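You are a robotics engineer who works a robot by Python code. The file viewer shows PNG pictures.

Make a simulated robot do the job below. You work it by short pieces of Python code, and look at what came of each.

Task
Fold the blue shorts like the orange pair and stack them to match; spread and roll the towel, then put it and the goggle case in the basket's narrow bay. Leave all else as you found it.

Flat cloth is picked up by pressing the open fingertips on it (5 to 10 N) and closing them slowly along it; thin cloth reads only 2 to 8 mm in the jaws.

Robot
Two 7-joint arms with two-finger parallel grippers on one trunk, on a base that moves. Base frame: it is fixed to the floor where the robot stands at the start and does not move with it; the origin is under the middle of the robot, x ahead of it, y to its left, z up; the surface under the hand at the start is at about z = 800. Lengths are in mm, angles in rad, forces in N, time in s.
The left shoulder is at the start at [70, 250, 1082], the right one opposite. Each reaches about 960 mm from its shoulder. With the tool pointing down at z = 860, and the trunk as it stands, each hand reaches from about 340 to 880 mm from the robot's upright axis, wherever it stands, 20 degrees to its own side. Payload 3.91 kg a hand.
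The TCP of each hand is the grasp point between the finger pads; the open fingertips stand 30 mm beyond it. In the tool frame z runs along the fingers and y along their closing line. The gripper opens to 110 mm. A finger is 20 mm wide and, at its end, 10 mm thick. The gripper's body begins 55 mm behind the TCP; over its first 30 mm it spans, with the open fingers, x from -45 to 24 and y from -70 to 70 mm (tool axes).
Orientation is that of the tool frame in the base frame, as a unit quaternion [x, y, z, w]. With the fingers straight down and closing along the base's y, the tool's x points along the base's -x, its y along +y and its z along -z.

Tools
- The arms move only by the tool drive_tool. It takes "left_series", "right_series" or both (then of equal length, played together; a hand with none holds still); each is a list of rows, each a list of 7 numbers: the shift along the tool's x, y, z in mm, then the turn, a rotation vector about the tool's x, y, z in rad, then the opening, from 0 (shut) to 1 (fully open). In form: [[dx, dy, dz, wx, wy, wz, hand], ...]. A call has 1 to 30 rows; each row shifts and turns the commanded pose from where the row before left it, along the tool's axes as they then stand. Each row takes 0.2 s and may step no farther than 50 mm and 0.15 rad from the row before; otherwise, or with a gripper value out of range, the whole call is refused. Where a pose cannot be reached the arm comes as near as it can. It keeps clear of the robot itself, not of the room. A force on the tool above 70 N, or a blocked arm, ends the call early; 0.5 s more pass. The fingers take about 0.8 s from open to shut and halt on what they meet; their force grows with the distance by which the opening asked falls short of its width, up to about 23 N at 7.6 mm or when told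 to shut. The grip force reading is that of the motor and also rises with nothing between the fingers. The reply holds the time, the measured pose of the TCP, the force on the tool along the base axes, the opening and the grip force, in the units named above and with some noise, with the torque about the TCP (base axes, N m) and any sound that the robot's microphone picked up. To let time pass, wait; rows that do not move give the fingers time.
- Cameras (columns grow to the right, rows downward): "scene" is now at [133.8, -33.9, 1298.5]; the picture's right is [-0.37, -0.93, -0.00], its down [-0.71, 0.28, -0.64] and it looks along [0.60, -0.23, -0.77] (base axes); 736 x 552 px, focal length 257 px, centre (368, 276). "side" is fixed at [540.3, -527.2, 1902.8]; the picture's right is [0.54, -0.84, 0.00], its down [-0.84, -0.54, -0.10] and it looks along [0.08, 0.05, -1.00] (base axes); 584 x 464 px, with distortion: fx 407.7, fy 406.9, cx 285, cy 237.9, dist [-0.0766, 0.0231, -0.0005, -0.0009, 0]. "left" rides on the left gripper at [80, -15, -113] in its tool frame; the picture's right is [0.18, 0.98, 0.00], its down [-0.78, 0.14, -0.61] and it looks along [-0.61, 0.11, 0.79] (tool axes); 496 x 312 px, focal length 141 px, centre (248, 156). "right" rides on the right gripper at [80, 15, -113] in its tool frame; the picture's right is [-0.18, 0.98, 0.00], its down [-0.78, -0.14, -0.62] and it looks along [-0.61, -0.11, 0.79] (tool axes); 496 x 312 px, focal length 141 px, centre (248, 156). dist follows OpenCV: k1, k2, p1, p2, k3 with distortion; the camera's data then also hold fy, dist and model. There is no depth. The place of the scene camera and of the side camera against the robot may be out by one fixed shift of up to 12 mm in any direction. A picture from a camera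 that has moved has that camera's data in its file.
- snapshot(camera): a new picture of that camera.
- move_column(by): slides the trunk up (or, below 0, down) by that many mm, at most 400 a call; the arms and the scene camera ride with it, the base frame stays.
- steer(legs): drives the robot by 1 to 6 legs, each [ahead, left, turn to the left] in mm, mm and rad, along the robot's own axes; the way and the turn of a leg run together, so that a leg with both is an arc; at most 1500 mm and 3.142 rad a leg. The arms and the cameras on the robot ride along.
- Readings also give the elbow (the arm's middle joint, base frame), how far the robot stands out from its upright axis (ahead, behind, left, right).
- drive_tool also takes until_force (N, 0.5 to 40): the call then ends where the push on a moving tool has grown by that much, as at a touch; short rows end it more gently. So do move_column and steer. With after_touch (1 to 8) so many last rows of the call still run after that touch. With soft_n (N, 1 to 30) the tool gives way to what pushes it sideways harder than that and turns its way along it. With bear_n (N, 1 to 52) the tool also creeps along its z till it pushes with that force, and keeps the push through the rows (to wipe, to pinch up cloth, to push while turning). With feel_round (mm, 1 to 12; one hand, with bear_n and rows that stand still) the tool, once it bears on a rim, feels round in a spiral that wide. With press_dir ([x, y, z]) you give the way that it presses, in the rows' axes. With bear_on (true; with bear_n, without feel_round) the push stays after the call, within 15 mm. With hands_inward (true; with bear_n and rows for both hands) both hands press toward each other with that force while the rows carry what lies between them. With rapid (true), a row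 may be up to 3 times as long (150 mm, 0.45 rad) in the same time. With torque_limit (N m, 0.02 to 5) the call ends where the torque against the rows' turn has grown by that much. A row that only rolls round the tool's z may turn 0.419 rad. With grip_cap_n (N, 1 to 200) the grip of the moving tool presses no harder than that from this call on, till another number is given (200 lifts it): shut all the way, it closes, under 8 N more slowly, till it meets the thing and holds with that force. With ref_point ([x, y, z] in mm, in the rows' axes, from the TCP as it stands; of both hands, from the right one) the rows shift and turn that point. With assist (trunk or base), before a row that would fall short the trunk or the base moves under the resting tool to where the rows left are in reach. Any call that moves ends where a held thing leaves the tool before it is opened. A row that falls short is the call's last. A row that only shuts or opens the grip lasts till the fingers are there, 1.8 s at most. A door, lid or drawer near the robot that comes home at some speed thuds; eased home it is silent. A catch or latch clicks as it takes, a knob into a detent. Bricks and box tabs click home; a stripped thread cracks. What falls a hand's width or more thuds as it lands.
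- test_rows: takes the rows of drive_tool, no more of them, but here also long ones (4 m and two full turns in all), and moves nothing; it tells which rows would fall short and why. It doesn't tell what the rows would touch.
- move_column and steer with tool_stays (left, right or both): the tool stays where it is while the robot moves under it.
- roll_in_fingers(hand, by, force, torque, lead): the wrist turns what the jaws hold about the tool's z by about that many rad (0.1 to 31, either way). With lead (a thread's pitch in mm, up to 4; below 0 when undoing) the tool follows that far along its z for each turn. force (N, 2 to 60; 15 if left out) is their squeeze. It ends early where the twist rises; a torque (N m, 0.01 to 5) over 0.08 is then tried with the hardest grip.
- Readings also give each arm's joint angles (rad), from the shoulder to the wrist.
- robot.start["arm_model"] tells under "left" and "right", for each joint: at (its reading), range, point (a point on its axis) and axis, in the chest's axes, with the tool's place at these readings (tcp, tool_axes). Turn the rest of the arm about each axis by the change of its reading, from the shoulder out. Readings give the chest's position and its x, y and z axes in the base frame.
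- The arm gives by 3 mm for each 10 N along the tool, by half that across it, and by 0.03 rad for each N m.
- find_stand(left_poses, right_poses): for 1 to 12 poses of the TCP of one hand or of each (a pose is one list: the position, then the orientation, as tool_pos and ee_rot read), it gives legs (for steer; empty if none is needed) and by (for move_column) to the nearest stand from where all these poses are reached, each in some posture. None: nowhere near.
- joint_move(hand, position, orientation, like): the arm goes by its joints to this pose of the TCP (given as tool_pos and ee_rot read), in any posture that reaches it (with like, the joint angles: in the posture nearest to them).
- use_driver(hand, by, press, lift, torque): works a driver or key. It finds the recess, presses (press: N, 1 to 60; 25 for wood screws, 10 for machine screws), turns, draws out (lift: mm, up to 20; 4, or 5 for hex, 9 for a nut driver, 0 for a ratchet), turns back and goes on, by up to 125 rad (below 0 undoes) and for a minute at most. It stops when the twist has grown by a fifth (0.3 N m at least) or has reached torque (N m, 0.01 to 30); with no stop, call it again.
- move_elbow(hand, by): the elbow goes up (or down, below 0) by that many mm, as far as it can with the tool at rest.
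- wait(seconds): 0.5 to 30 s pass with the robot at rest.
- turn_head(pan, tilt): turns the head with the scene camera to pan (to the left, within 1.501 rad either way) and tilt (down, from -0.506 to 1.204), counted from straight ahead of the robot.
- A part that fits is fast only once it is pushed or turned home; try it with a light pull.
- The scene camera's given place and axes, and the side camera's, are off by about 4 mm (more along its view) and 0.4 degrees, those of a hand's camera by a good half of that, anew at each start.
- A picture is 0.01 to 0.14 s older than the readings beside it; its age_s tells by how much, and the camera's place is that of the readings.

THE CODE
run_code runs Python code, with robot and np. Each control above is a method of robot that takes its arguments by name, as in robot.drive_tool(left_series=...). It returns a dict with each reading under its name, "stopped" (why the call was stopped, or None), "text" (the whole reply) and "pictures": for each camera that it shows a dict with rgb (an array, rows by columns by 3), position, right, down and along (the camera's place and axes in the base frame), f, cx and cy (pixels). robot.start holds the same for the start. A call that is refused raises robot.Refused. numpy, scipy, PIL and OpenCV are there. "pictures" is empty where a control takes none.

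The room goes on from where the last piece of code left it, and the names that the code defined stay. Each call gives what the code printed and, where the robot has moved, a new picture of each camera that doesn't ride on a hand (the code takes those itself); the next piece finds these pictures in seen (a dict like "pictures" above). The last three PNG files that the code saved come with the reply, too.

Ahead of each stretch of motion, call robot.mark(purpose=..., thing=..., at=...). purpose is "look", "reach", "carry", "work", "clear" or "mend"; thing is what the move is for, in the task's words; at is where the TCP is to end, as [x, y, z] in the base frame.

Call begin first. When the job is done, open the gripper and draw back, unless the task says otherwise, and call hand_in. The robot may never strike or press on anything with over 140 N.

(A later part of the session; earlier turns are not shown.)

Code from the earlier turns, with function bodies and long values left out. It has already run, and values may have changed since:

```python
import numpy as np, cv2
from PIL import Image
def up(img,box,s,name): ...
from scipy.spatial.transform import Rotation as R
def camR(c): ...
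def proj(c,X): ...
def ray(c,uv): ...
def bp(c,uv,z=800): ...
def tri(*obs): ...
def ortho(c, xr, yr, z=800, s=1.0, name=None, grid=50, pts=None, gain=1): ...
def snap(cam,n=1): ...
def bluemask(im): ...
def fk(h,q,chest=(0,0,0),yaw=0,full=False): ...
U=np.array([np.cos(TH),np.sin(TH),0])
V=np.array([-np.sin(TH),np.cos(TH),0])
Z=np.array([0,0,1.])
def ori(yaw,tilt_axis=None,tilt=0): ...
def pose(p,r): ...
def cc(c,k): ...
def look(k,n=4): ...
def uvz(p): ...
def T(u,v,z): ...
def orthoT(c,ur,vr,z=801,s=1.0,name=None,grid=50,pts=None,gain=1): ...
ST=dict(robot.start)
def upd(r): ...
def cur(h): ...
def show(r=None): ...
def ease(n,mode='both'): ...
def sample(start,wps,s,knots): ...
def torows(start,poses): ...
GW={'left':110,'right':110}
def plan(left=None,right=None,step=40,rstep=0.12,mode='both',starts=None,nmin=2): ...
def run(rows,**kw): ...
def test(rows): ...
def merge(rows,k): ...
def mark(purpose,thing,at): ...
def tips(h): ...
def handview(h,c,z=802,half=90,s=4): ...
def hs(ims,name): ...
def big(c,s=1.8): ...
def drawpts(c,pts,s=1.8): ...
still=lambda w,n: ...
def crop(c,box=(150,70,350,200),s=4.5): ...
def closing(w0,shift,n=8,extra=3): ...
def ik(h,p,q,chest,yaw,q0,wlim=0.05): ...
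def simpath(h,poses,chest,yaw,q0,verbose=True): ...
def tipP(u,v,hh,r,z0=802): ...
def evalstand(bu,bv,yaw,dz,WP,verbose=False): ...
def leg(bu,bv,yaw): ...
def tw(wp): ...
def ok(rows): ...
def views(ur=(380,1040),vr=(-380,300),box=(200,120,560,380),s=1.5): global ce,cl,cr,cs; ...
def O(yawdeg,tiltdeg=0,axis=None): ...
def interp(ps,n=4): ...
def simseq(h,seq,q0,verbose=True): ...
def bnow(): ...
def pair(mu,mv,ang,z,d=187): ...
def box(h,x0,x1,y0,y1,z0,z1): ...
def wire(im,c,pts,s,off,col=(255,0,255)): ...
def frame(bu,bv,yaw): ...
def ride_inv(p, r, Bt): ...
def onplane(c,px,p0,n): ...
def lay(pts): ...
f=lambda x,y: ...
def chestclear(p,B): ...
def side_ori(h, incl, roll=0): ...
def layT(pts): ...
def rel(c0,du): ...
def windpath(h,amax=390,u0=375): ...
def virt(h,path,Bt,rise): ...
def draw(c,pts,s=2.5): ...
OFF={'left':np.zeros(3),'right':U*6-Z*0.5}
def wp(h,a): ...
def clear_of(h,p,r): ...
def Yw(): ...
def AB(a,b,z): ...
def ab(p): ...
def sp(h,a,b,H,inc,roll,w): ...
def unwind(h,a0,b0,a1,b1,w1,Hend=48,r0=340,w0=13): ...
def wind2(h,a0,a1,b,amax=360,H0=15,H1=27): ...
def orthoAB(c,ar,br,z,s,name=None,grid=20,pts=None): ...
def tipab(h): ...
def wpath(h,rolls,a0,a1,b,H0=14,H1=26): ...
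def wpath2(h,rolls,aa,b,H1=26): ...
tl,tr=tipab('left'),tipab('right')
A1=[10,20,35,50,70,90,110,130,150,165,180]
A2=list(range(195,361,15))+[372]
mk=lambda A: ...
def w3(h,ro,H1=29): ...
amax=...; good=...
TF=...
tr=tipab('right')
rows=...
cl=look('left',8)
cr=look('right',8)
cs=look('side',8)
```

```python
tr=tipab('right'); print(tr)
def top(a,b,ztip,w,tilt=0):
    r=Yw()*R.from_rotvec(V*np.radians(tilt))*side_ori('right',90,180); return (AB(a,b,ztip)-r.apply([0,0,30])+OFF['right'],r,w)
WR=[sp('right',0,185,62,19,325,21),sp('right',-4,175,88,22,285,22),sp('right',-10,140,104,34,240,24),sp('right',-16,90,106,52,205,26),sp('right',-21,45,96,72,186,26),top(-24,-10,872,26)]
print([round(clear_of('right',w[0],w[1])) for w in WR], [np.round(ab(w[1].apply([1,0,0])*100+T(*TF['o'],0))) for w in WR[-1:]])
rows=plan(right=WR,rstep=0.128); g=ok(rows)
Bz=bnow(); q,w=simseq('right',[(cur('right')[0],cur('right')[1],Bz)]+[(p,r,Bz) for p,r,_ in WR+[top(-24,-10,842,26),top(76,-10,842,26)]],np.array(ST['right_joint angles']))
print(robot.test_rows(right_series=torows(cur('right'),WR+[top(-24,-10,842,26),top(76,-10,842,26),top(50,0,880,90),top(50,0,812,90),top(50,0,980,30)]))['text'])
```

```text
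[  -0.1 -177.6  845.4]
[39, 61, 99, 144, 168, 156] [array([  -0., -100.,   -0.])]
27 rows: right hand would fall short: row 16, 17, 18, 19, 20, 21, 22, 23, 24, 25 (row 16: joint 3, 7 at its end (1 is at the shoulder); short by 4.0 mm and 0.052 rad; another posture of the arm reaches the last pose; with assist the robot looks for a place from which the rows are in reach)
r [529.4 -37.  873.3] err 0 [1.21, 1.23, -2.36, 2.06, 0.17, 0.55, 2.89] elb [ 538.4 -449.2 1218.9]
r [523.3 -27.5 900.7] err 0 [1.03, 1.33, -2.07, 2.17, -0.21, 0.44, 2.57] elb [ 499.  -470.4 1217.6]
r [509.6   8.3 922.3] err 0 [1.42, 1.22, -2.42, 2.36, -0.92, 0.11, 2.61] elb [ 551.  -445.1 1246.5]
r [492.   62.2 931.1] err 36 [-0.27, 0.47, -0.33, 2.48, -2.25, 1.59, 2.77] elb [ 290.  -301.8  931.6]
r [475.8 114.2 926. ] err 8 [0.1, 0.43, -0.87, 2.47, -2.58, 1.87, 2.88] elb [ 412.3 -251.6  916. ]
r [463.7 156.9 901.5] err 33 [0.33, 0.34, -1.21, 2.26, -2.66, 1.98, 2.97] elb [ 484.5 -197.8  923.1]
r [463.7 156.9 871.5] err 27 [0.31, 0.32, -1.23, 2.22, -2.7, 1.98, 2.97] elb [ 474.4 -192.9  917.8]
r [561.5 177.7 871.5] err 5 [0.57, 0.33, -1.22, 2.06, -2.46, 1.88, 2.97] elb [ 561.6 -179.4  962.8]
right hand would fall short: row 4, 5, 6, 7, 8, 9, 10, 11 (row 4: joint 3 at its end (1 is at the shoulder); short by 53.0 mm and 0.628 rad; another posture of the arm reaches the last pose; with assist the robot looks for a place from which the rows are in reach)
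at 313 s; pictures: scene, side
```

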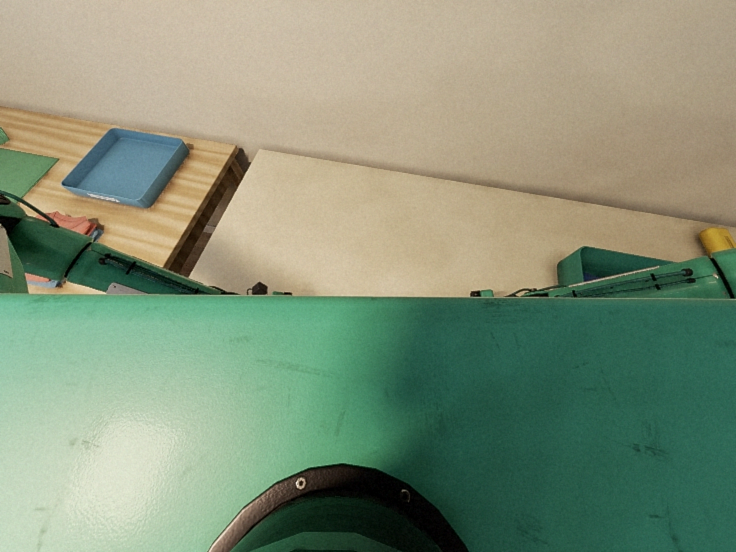

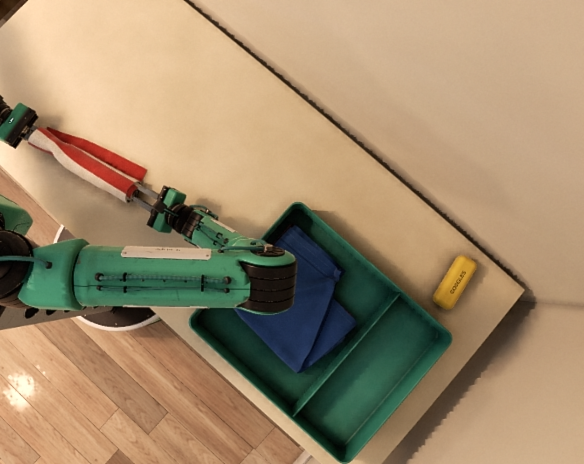

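```python
q0=np.array(ST['right_joint angles']); ch=np.array(ST['chest position']); yw=ST['robot x, y, heading'][2]
for name,roll,seed in (('out/flipped',180,[1.2,0.6,-2.0,2.2,1.5,-0.7,0.0]),('in/natural',0,[1.2,0.6,-2.0,2.2,-1.6,0.7,0.0])):
    rr=Yw()*side_ori('right',90,roll); pp=AB(-24,-10,885)-rr.apply([0,0,30])+OFF['right']
    q1,e,er=ik('right',pp,rr,ch,yw,np.array(seed)); print(name,np.round(q1,2),round(e,1))
    P=[fk('right',q0+(q1-q0)*t,ch,yw) for t in np.linspace(0,1,11)]
    for p,M in P:
        r_=R.from_matrix(M); print(ab(p+r_.apply([0,0,30])),'clr',round(clear_of('right',p,r_)),'cam',ab(p+r_.apply([95,15,-113])))
```

```text
out/flipped [ 1.3  0.2 -2.   2.3  1.1 -1.4  0.6] 0.0
[   6.4 -175.   847.4] clr 30 cam [   1.1 -278.7  984.9]
[  21.7 -144.1  832.2] clr 26 cam [  -4.5 -232.6  977.7]
[  31.5 -115.   821.1] clr 19 cam [ -14.  -192.5  968.1]
[ 36.  -88.6 814. ] clr 20 cam [ -25.7 -160.2  958.1]
[ 35.5 -65.3 811.1] clr 29 cam [ -37.8 -136.8  949.7]
[ 30.8 -45.8 812.5] clr 44 cam [ -48.1 -122.1  945.3]
[ 22.9 -30.5 818.2] clr 62 cam [ -55.  -114.8  946.7]
[ 12.8 -19.6 828.3] clr 82 cam [ -57.  -112.7  955.3]
[  1.9 -12.8 842.7] clr 108 cam [ -53.4 -112.7  971.8]
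[ -8.5  -9.9 861.5] clr 137 cam [ -44.7 -111.2  996.1]
[-17.5 -10.  884.5] clr 168 cam [ -32.5 -105.  1027.5]
in/natural [ 1.3  0.2 -2.   2.3 -2.1  1.4  0.6] 0.0
[   6.4 -175.   847.4] clr 30 cam [   1.1 -278.7  984.9]
[ -24.2 -132.7  882.9] clr 45 cam [ -40.1 -262.3  995.3]
[ -63.  -108.6  909.9] clr 58 cam [ -67.1 -263.9  984.6]
[-101.1 -101.5  925.4] clr 77 cam [ -69.8 -267.7  958.7]
[-130.4 -106.9  928.1] clr 82 cam [ -48.6 -258.5  928.4]
[-144.9 -117.3  919.5] clr 81 cam [ -12.8 -227.   905.1]
[-141.9 -124.4  903.2] clr 77 cam [  23.5 -172.6  898. ]
[-122.4 -120.5  884.9] clr 92 cam [  47.1 -102.8  910.7]
[ -90.6 -100.5  871.5] clr 117 cam [ 50.2 -29.6 941.1]
[-53.2 -62.8 869.5] clr 133 cam [ 31.9  35.4 982.7]
[-17.5 -10.  884.5] clr 168 cam [  -2.5   85.  1027.5]
at 313 s; pictures: none, as the robot has not moved
```

```python
def top(a,b,ztip,w,tilt=0):
    r=Yw()*R.from_rotvec(V*np.radians(tilt))*side_ori('right',90,0); return (AB(a,b,ztip)-r.apply([0,0,30])+OFF['right'],r,w)
WR=[sp('right',0,186,62,18,325,21),sp('right',-2,182,86,15,285,21),sp('right',-5,165,102,14,240,22),sp('right',-8,145,108,16,195,23),sp('right',-11,122,108,22,150,24),sp('right',-15,95,104,34,105,25),sp('right',-19,65,98,52,60,26),sp('right',-22,35,88,72,22,26),top(-24,-10,872,26)]
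print([round(clear_of('right',w[0],w[1])) for w in WR])
rows=plan(right=WR,rstep=0.128); g=ok(rows)
q,w=simseq('right',[(cur('right')[0],cur('right')[1],Bz)]+[(p,r,Bz) for p,r,_ in WR+[top(-24,-10,842,26),top(76,-10,842,26)]],np.array(ST['right_joint angles']))
t=robot.test_rows(right_series=torows(cur('right'),WR+[top(-24,-10,842,26),top(76,-10,842,26),top(50,0,880,90),top(50,0,812,90),top(50,0,980,30)]))['text']; print(t)
if g and t.startswith('every'):
    mark('reach','towel',WR[-1][0]); r=run(rows); show(r)
    cl=look('left',8); cr=look('right',8); hs([big(cl),big(cr)],'b.png')
    orthoAB(cr,(-110,110),(-180,180),835,3.2,'a.png',pts=[ab(t) for t in tips('right')])
```

```text
[37, 47, 61, 45, 57, 99, 126, 155, 156]
50 rows: every row is in reach
r [529.7 -38.2 872.8] err 0 [1.19, 1.23, -2.34, 2.05, 0.17, 0.57, 2.89] elb [ 536.9 -449.6 1216.5]
r [527.  -35.1 895.3] err 0 [0.86, 1.32, -1.93, 2.08, -0.08, 0.6, 2.42] elb [ 492.3 -470.4 1202.4]
r [520.5 -19.2 910.8] err 0 [0.59, 1.33, -1.6, 2.13, -0.22, 0.57, 1.79] elb [ 471.6 -475.6 1187.9]
r [513.4  -0.  917.8] err 0 [0.43, 1.31, -1.41, 2.19, -0.42, 0.49, 1.19] elb [ 462.1 -475.2 1173.6]
r [505.4  22.8 920.7] err 0 [0.42, 1.28, -1.37, 2.27, -0.83, 0.37, 0.83] elb [ 465.8 -469.9 1161.5]
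r [495.3  51.3 922.3] err 0 [0.5, 1.2, -1.4, 2.39, -1.83, 0.42, 1.09] elb [ 486.7 -453.4 1140.9]
r [483.8  86.1 923.1] err 0 [0.5, 0.96, -1.31, 2.48, -2.32, 0.96, 0.86] elb [ 515.9 -398.7 1072.2]
r [472.7 123.8 918. ] err 0 [0.86, 0.63, -1.63, 2.45, -2.37, 1.39, 0.6] elb [ 623.3 -275.5 1063.8]
r [463.7 156.9 901.5] err 0 [1.22, 0.26, -1.95, 2.29, -2.13, 1.47, 0.55] elb [ 704.4 -120.3 1141.1]
r [463.7 156.9 871.5] err 0 [1.17, 0.26, -1.99, 2.24, -2.2, 1.43, 0.53] elb [ 697.6 -123.4 1124.6]
r [561.5 177.7 871.5] err 0 [1.22, 0.34, -1.88, 2.06, -2.07, 1.36, 0.25] elb [ 704.4 -153.2 1146.9]
every row is in reach
stopped: None
left uvz [448.9 303.6 841.6] z [ 20. -92. -33.] x [ 24. -28.  93.] w 13.8 gf 21.0 F [1.0, -0.8, 1.0] q [1.25, 0.89, -2.56, 2.06, 0.94, 0.51, 2.99] elb [ 404.  720. 1185.]
right uvz [463.4 158.2 900.9] z [   0.    0. -100.] x [-21.  98.  -0.] w 27.1 gf 0.1 F [0.1, 0.1, 0.2] q [1.36, 0.18, -2.07, 2.29, 1.05, -1.33, -2.48] elb [ 720.5  -87.6 1191.9]
base [209.9 115.2] 0.053 chest z 1281.9 t 326.2
at 326 s; pictures: scene, side, b.png, a.png
```

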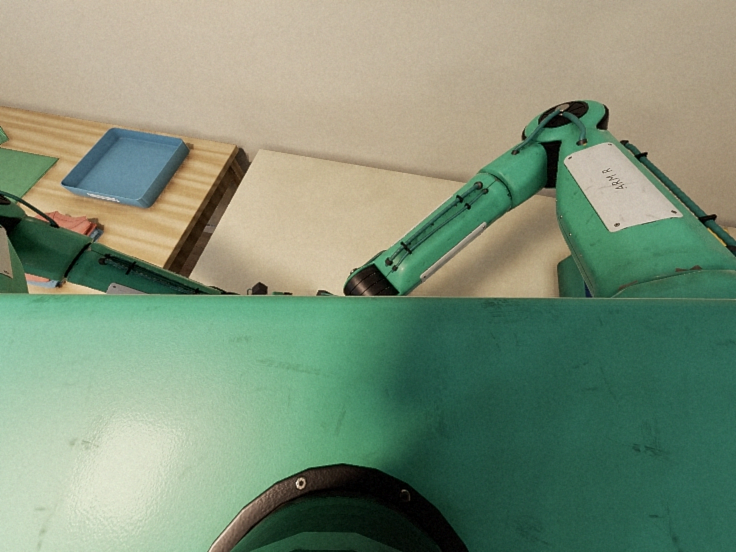

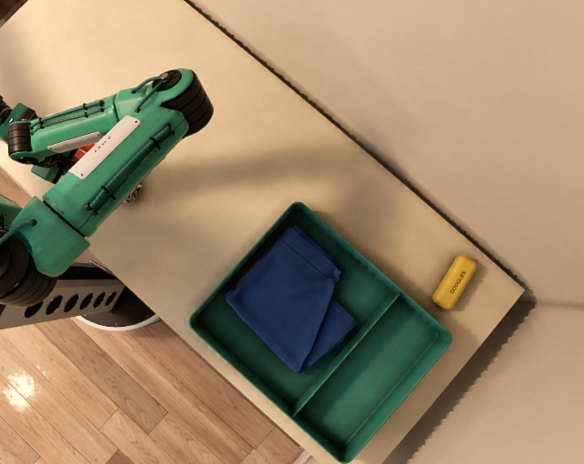

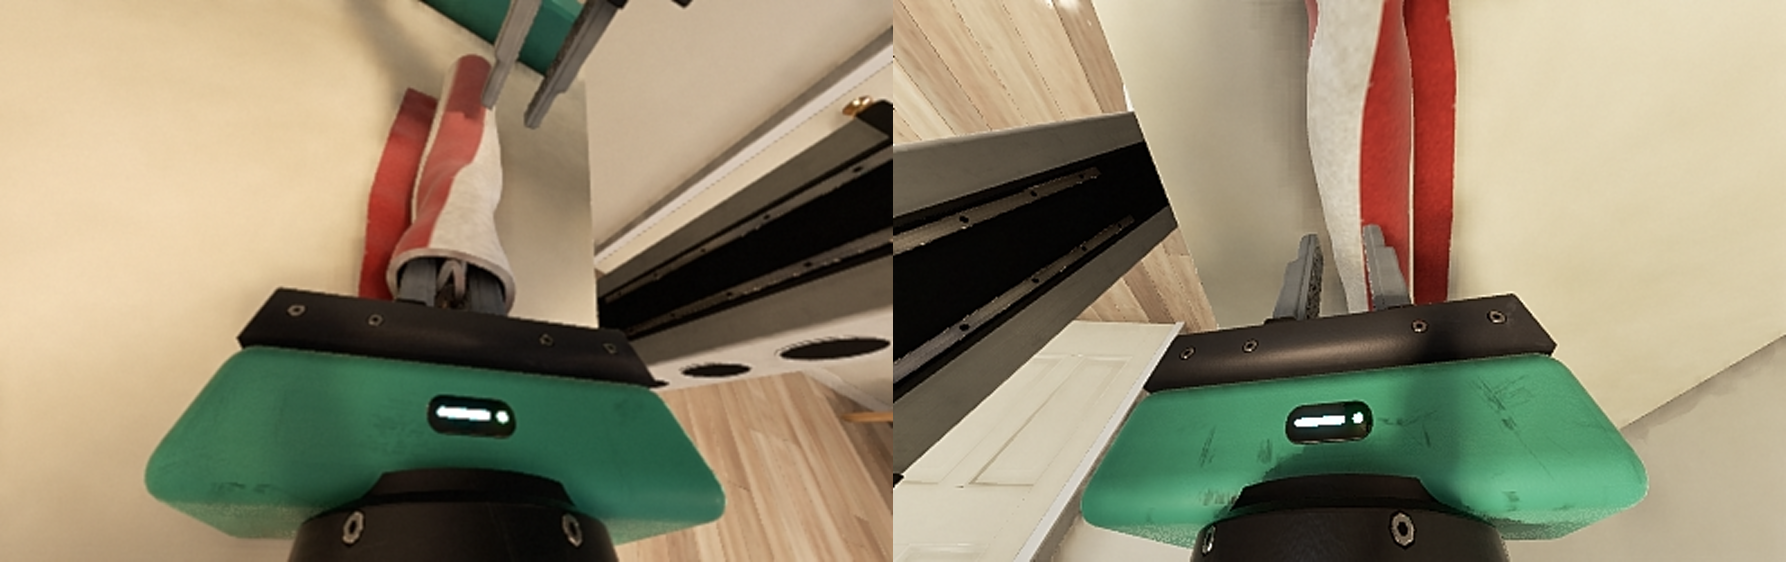

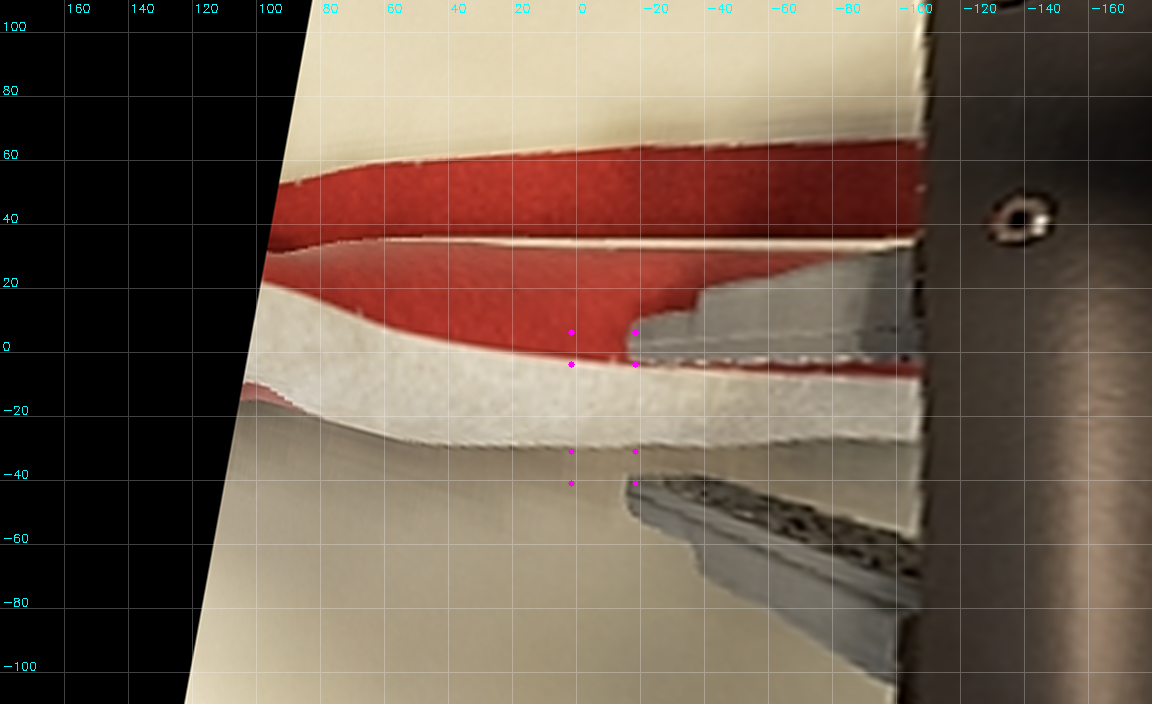

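```python
pt=onplane(cl,(472/1.8,54/1.8),AB(0,-150,0),Yw().apply(V)); print('far end top',ab(pt))
ztop=float(np.clip(ab(pt)[2],846,858))
g=top(-23,-10,ztop-11,26)
mark('work','towel',g[0]); r=run(plan(right=[g],step=9)); print(ST['right_force'],tipab('right'))
cl=look('left',4); im1=crop(cl,(190,0,320,130),6)
tl=tipab('left')
for a1,a2 in ((360,348),(355,342),(350,336)):
    W=[sp('left',tl[0],tl[1]+16,34,19,a1,20),sp('left',tl[0],tl[1]+80,43,19,a2,20)]
    GW['left']=20
    rows=plan(left=W,step=11); rows['left_series']=[[0.8,0,-0.3,0,0,0,20/110]]*2+rows['left_series']
    if ok(rows):
        print(a1,a2,[round(clear_of('left',w[0],w[1])) for w in W])
        mark('clear','towel',W[-1][0]); r=run(rows); show(r); break
cl=look('left',8); cr=look('right',8); hs([big(cl),big(cr)],'b.png')
hs([im1,crop(cl,(190,20,320,150),6)],'c.png')
orthoAB(cr,(-110,110),(-180,180),830,3.2,'a.png',pts=[ab(t) for t in tips('right')])
```

```text
far end top [   8.8 -150.   859. ]
[-0.2, 0.8, 0.7] [-23.3 -11.4 847.6]
11 rows: left hand would fall short: row 11 (row 11: joint 3, 7 at its end (1 is at the shoulder); short by 5.0 mm and 0.017 rad; another posture of the arm reaches the last pose; with assist the robot looks for a place from which the rows are in reach)
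13 rows: every row is in reach
355 342 [19, 27]
stopped: None
left uvz [433.5 381.7 856.8] z [ 19. -93. -33.] x [-23. -37.  90.] w 20.8 gf 2.4 F [0.5, -0.8, -0.7] q [1.33, 1.13, -2.57, 2.04, 0.44, 0.57, 2.92] elb [ 323.2  758.8 1223. ]
right uvz [464.6 155.7 877.1] z [   0.   -0. -100.] x [-21.  98.  -0.] w 27.1 gf 0.0 F [0.0, 0.7, 0.5] q [1.33, 0.18, -2.11, 2.25, 1.0, -1.3, -2.49] elb [ 717.   -90.7 1177.8]
base [209.9 115.2] 0.053 chest z 1282.2 t 331.0
at 331 s; pictures: scene, side, b.png, c.png, a.png
```

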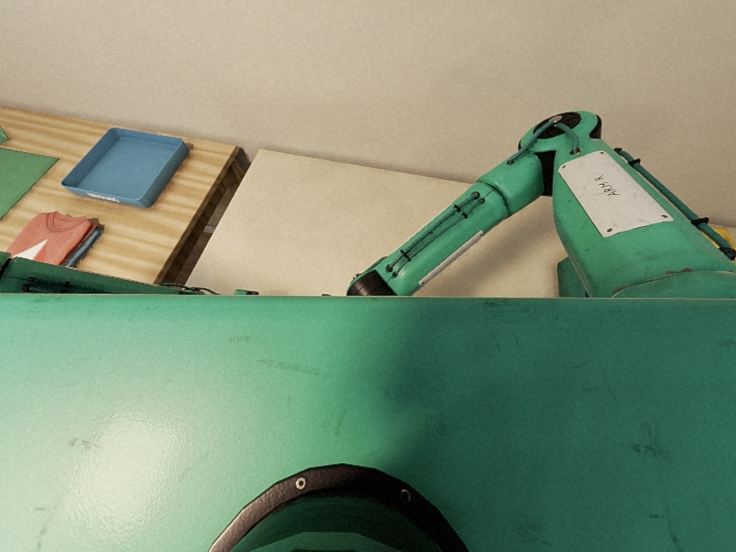

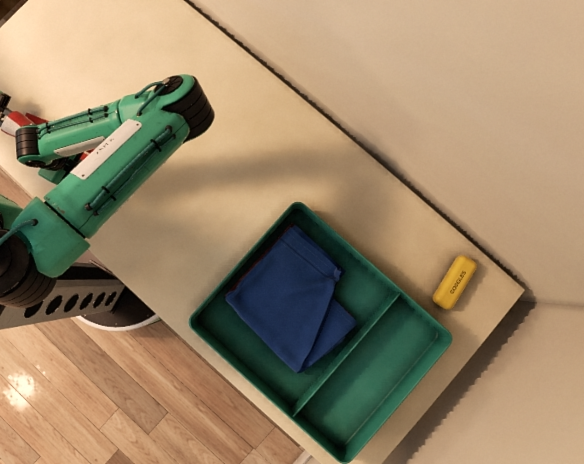

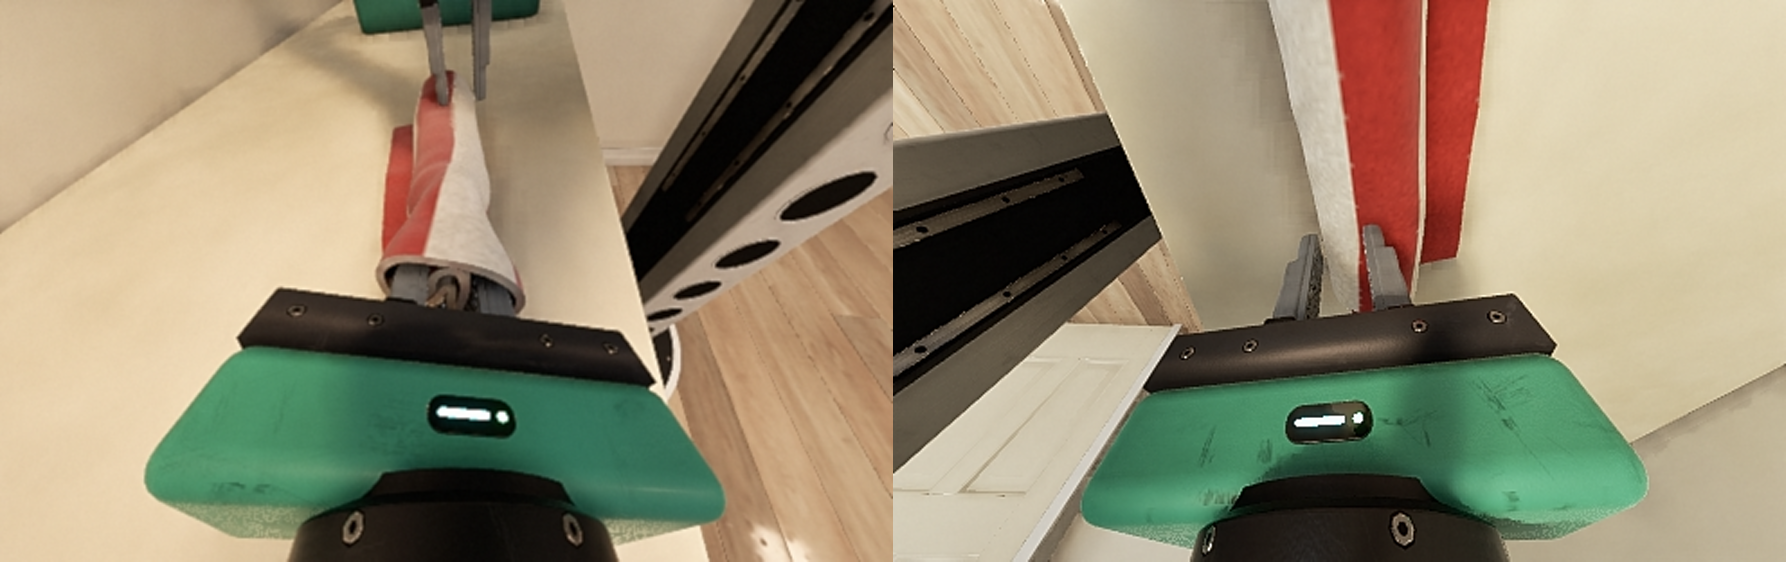

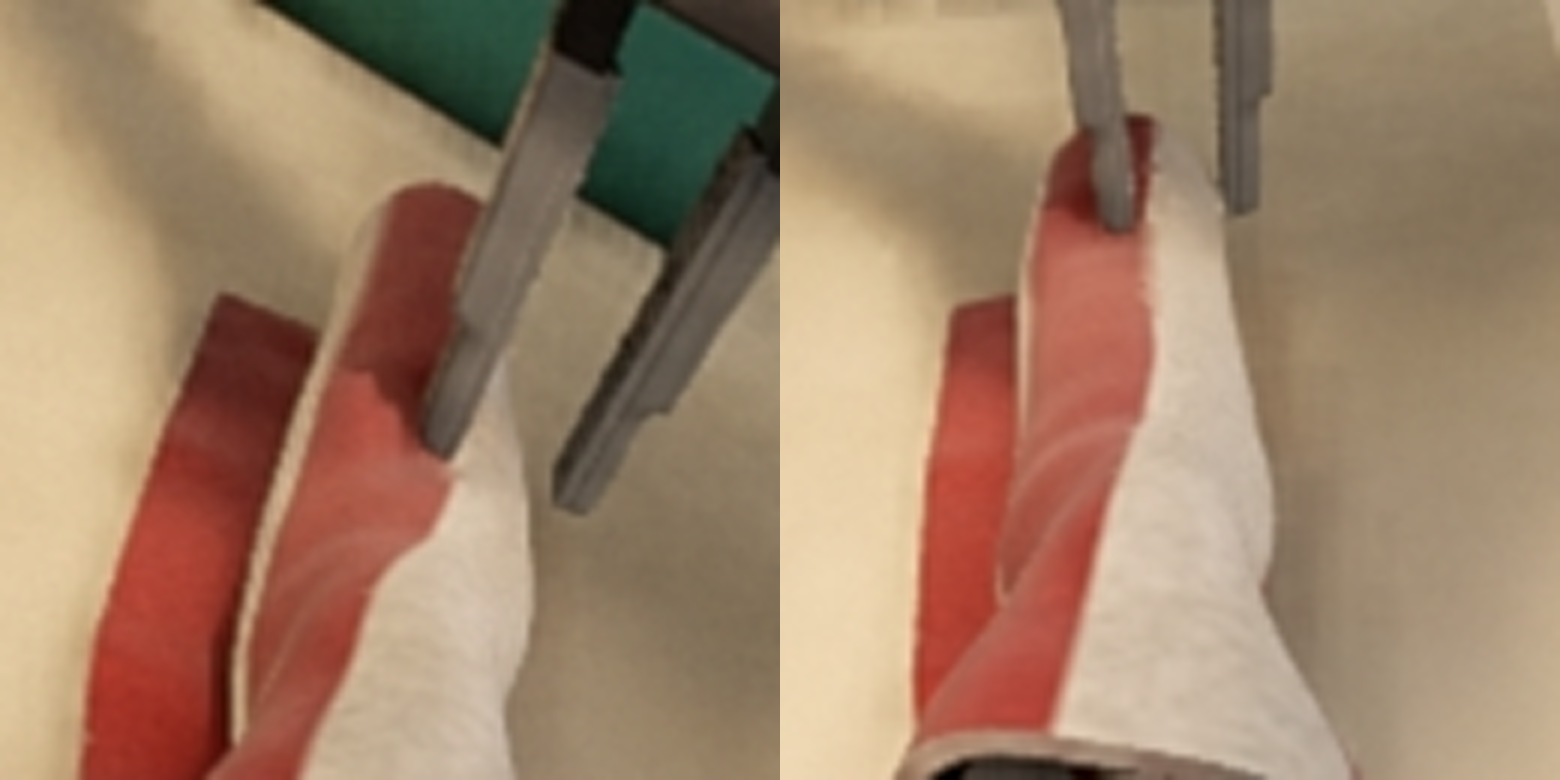

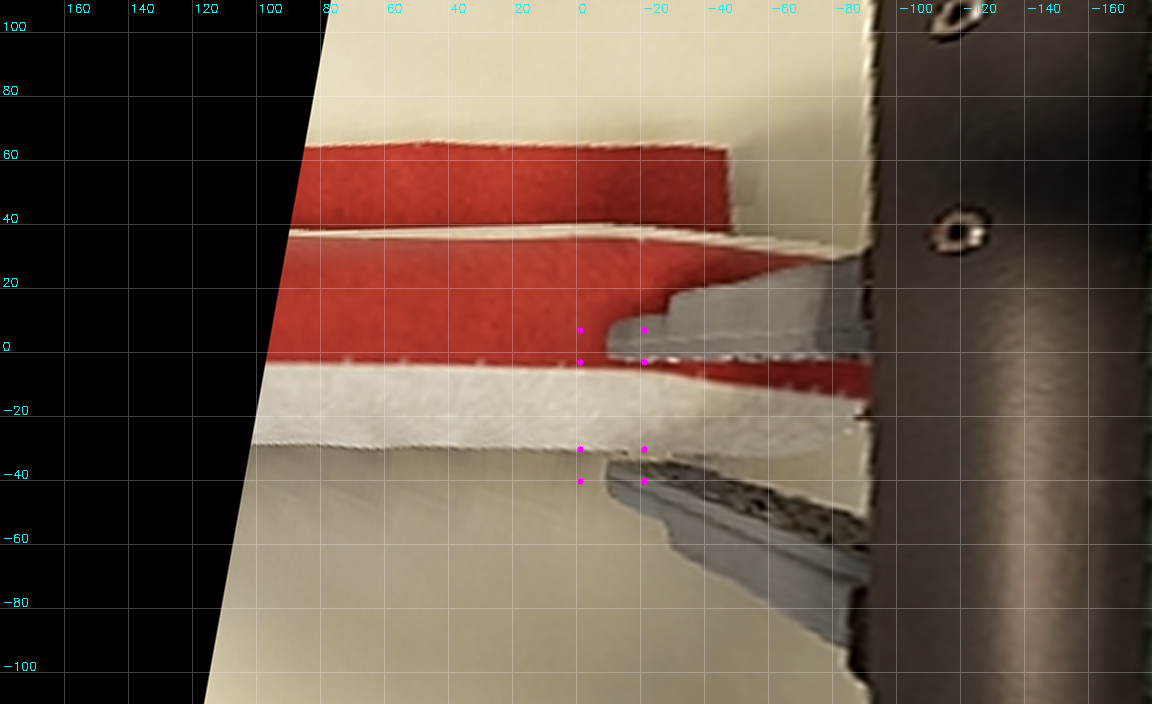

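```python
tl=tipab('left'); print(tl)
g=top(-23,-11,840,26)
pre=plan(right=[g],nmin=3); n=len(pre['right_series'])
pre['left_series']=[[0,0,0,0,0,0,w/110] for w in np.linspace(26,31,n)]
for a1,a2 in ((338,330),(335,324),(332,318),(328,310)):
    W=[sp('left',tl[0],tl[1]+16,44,19,a1,27),sp('left',tl[0],tl[1]+72,50,19,a2,27)]
    GW['left']=27
    rows=plan(left=W,step=10)
    if ok(rows):
        print(a1,a2,[round(clear_of('left',w[0],w[1])) for w in W])
        mark('mend','towel',W[-1][0]); r=run(pre); print(ST['left_gripper_width'],ST['left_gripper_force'],ST['right_force'])
        r=run(rows); show(r); break
cl=look('left',8); cr=look('right',8); hs([big(cl),big(cr)],'b.png')
Image.fromarray(crop(cl,(180,20,330,170),7)).save('c.png')
orthoAB(cr,(-110,110),(-180,180),830,3.2,'a.png',pts=[ab(t) for t in tips('right')])
```

```text
[ -0.4 187.8 847. ]
9 rows: every row is in reach
338 330 [28, 31]
28.8 0.4 [0.2, 0.2, 1.4]
stopped: None
left uvz [417.8 452.3 861.6] z [ 20. -93. -32.] x [-43. -38.  82.] w 25.8 gf 0.1 F [0.7, -0.1, 0.1] q [1.33, 1.33, -2.51, 1.96, 0.09, 0.73, 2.99] elb [ 248.5  771.3 1240. ]
right uvz [465.  156.6 869.3] z [  -1.   -1. -100.] x [-21.  98.  -0.] w 27.1 gf 0.2 F [0.0, 0.5, 1.3] q [1.31, 0.19, -2.11, 2.24, 0.99, -1.3, -2.51] elb [ 715.3  -93.2 1171. ]
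base [209.9 115.2] 0.053 chest z 1281.1 t 334.5
at 335 s; pictures: scene, side, b.png, c.png, a.png
```

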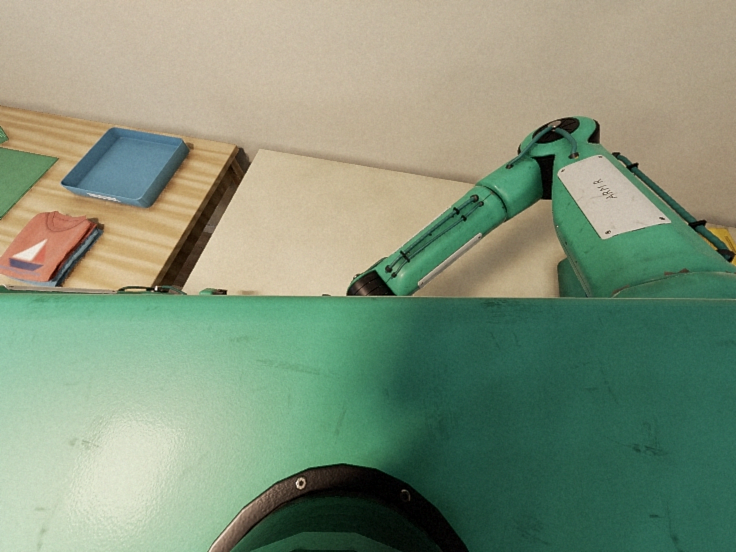

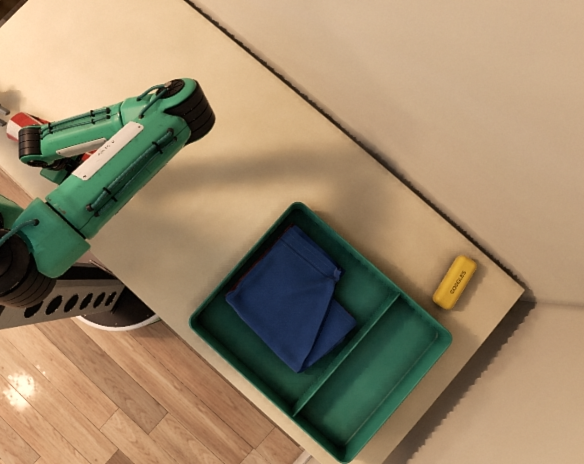

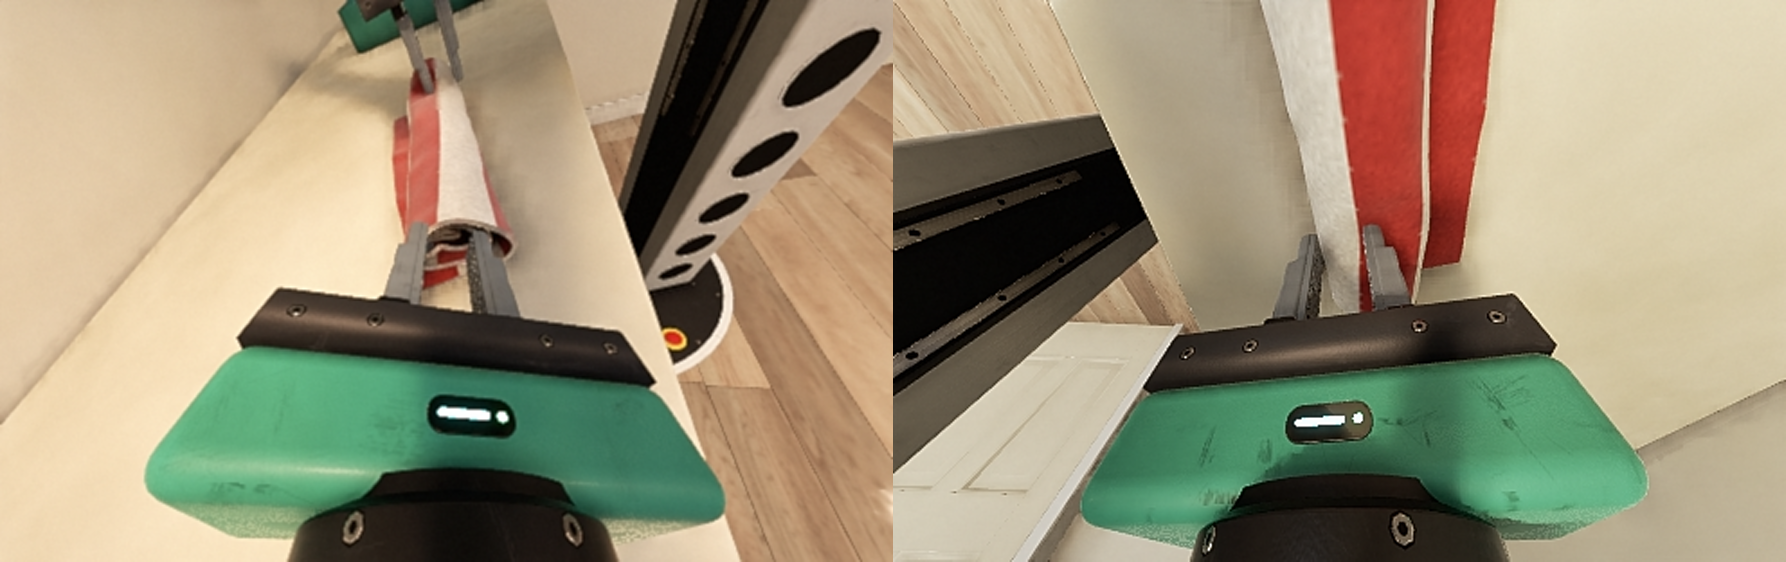

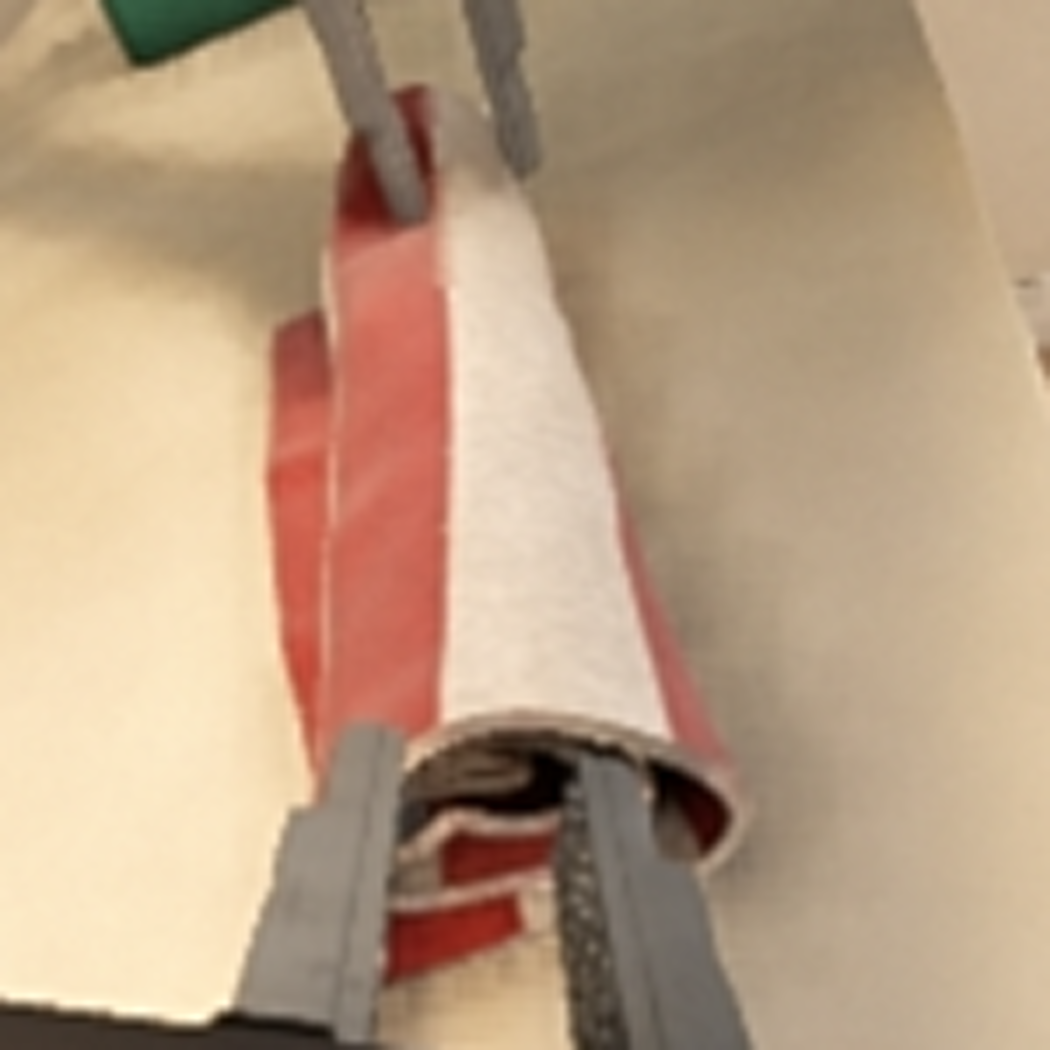

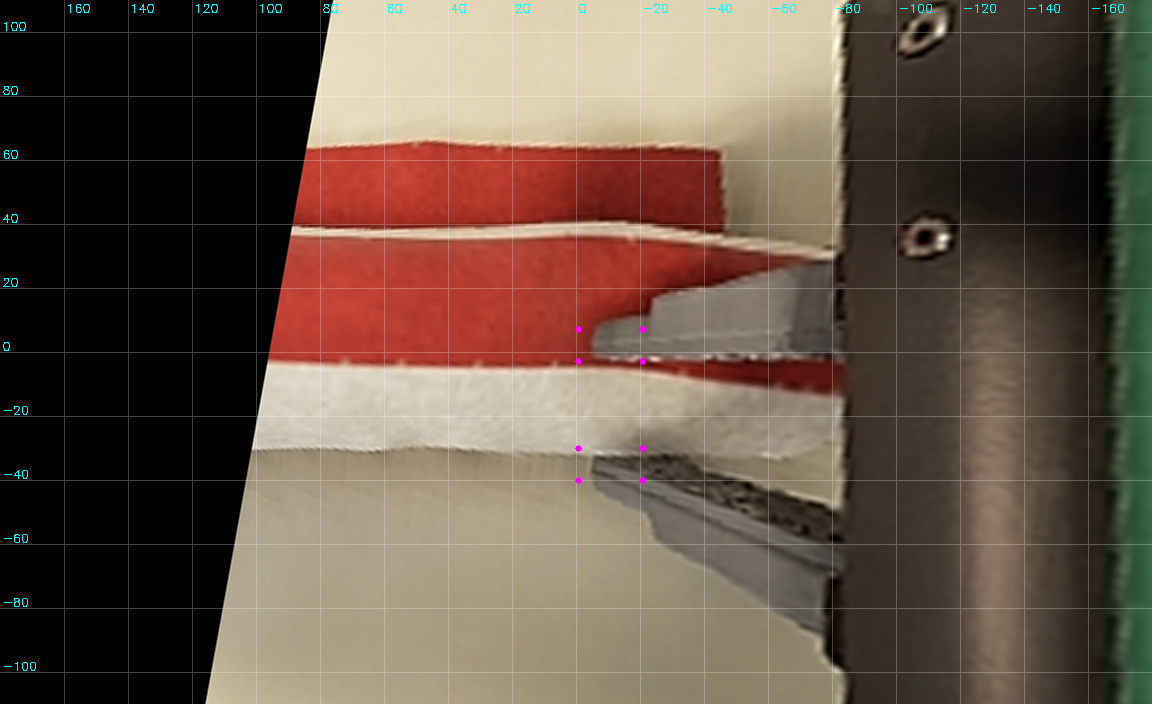

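```python
g=top(27,-5,842,26)
rows=plan(right=[g],step=9)
if ok(rows):
    mark('work','towel',top(66,0,842,26)[0]); r=run(rows); show(r)
cl=look('left',8); cr=look('right',8); hs([big(cl),big(cr)],'b.png')
orthoAB(cr,(-80,150),(-180,180),825,3.2,'a.png',pts=[ab(t) for t in tips('right')])
```

```text
8 rows: every row is in reach
stopped: None
left uvz [417.9 452.  861.5] z [ 20. -92. -32.] x [-43. -38.  82.] w 25.8 gf 0.2 F [0.5, -0.2, 0.1] q [1.33, 1.33, -2.51, 1.96, 0.1, 0.73, 2.99] elb [ 248.5  771.3 1240. ]
right uvz [513.1 172.8 871.1] z [   0.   -0. -100.] x [-21.  98.  -0.] w 24.2 gf 0.3 F [-0.4, 0.3, 0.6] q [1.37, 0.22, -2.09, 2.15, 1.07, -1.24, -2.64] elb [ 721.3 -104.3 1192.8]
base [209.9 115.2] 0.053 chest z 1281.2 t 336.7
at 337 s; pictures: scene, side, b.png, a.png
```

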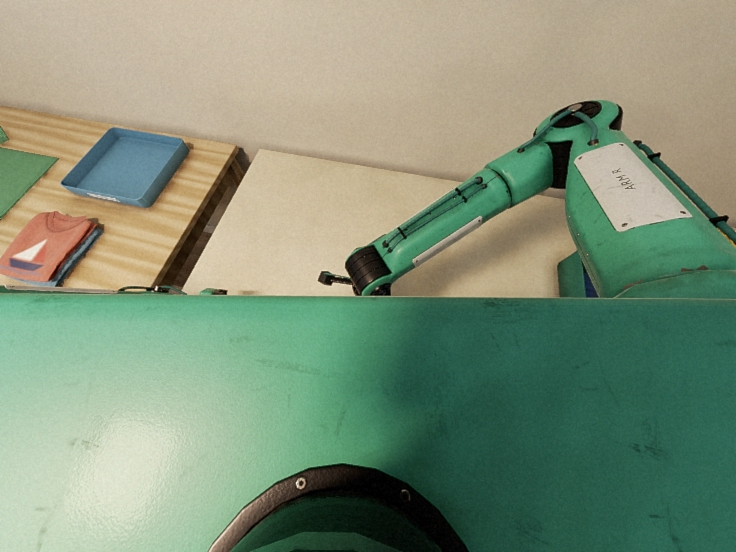

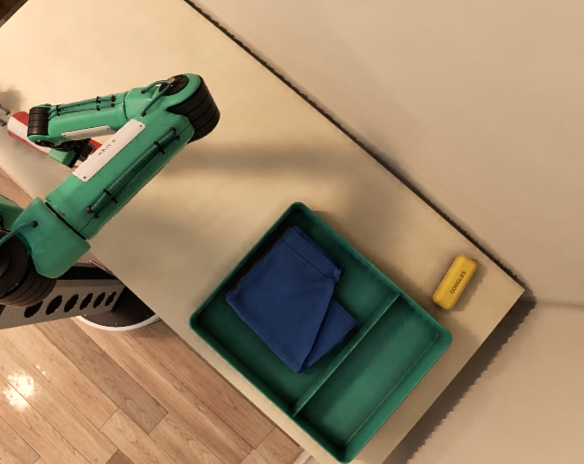

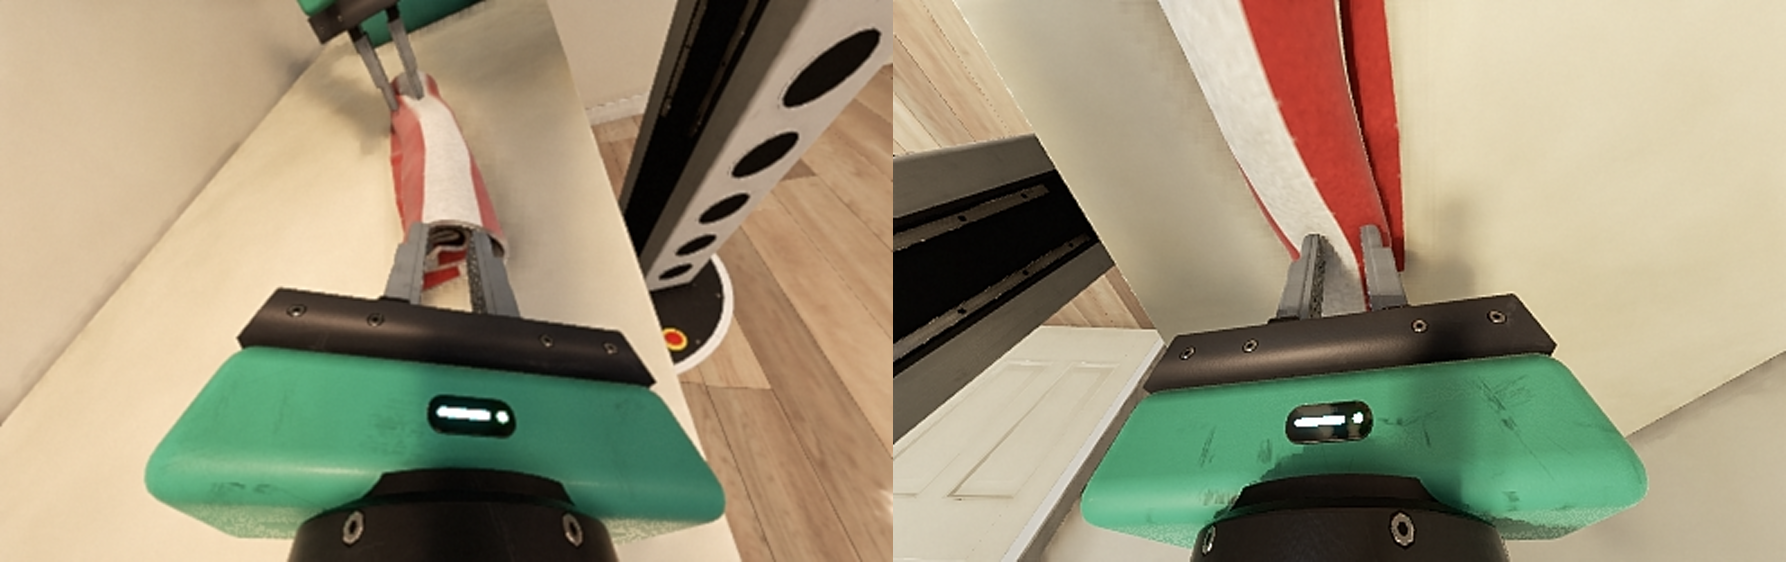

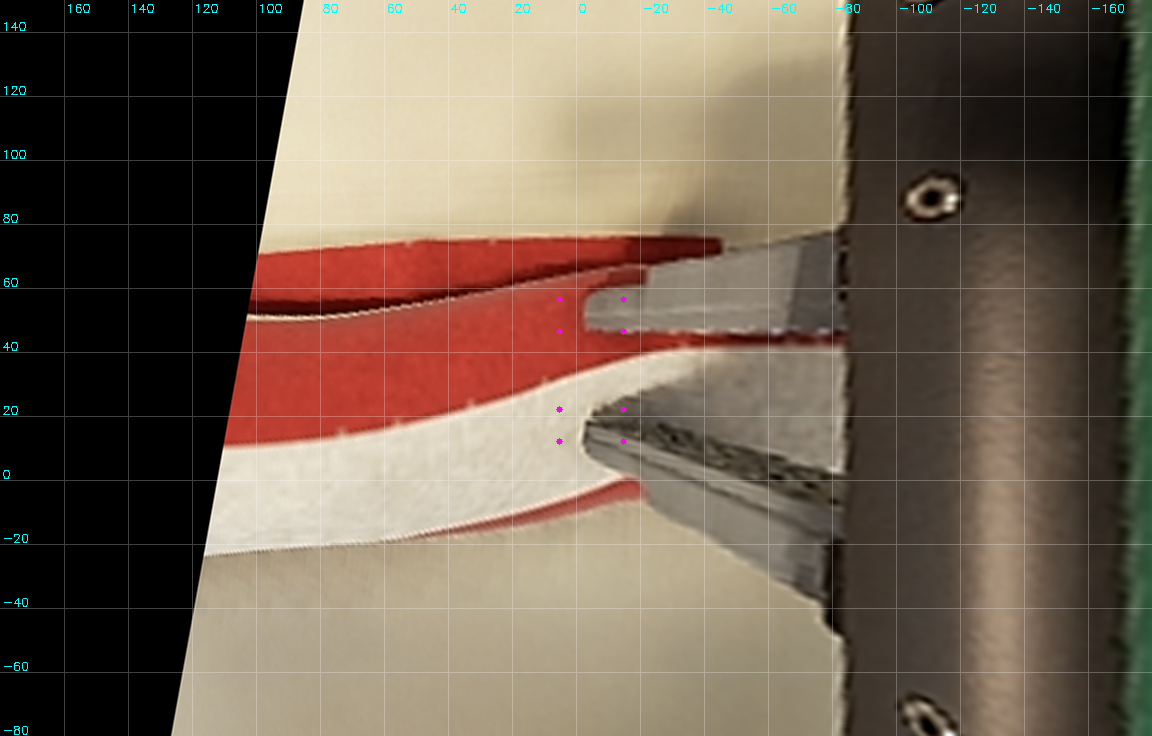

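```python
g=top(76,4,842,26)
rows=plan(right=[g],step=9)
if ok(rows):
    r=run(rows); print(ST['right_force'])
    cr=look('right',4); orthoAB(cr,(-80,150),(-180,180),825,2.4,'c.png',pts=[ab(t) for t in tips('right')])
    rr=R.from_euler('z',8,degrees=True)*top(0,0,0,0)[1]
    W=[top(77,8,866,26),(AB(38,85,915)+OFF['right'],rr,96)]
    rows=plan(right=W,step=22)
    if ok(rows):
        mark('reach','towel',W[-1][0]); r=run(rows); show(r)
cl=look('left',8); cr=look('right',8); hs([big(cl),big(cr)],'b.png')
hs([orthoAB(cr,(-80,150),(-100,260),828,2.4,pts=[ab(t) for t in tips('right')]),orthoAB(cl,(-80,150),(-100,260),828,2.4)],'a.png')
```

```text
8 rows: every row is in reach
[-0.4, 0.2, 0.7]
9 rows: every row is in reach
stopped: None
left uvz [417.8 452.1 861.5] z [ 20. -93. -32.] x [-43. -38.  82.] w 25.8 gf 0.1 F [0.5, 0.0, 0.0] q [1.33, 1.33, -2.51, 1.96, 0.1, 0.73, 2.99] elb [ 248.5  771.3 1240. ]
right uvz [504. 263. 915.] z [   1.    0. -100.] x [-35.  94.   0.] w 96.6 gf 0.0 F [0.1, 0.2, 0.5] q [1.44, 0.01, -1.97, 2.01, 1.25, -1.28, -2.78] elb [ 715.   -20.5 1219. ]
base [209.9 115.2] 0.053 chest z 1281.2 t 341.1
at 341 s; pictures: scene, side, c.png, b.png, a.png
```

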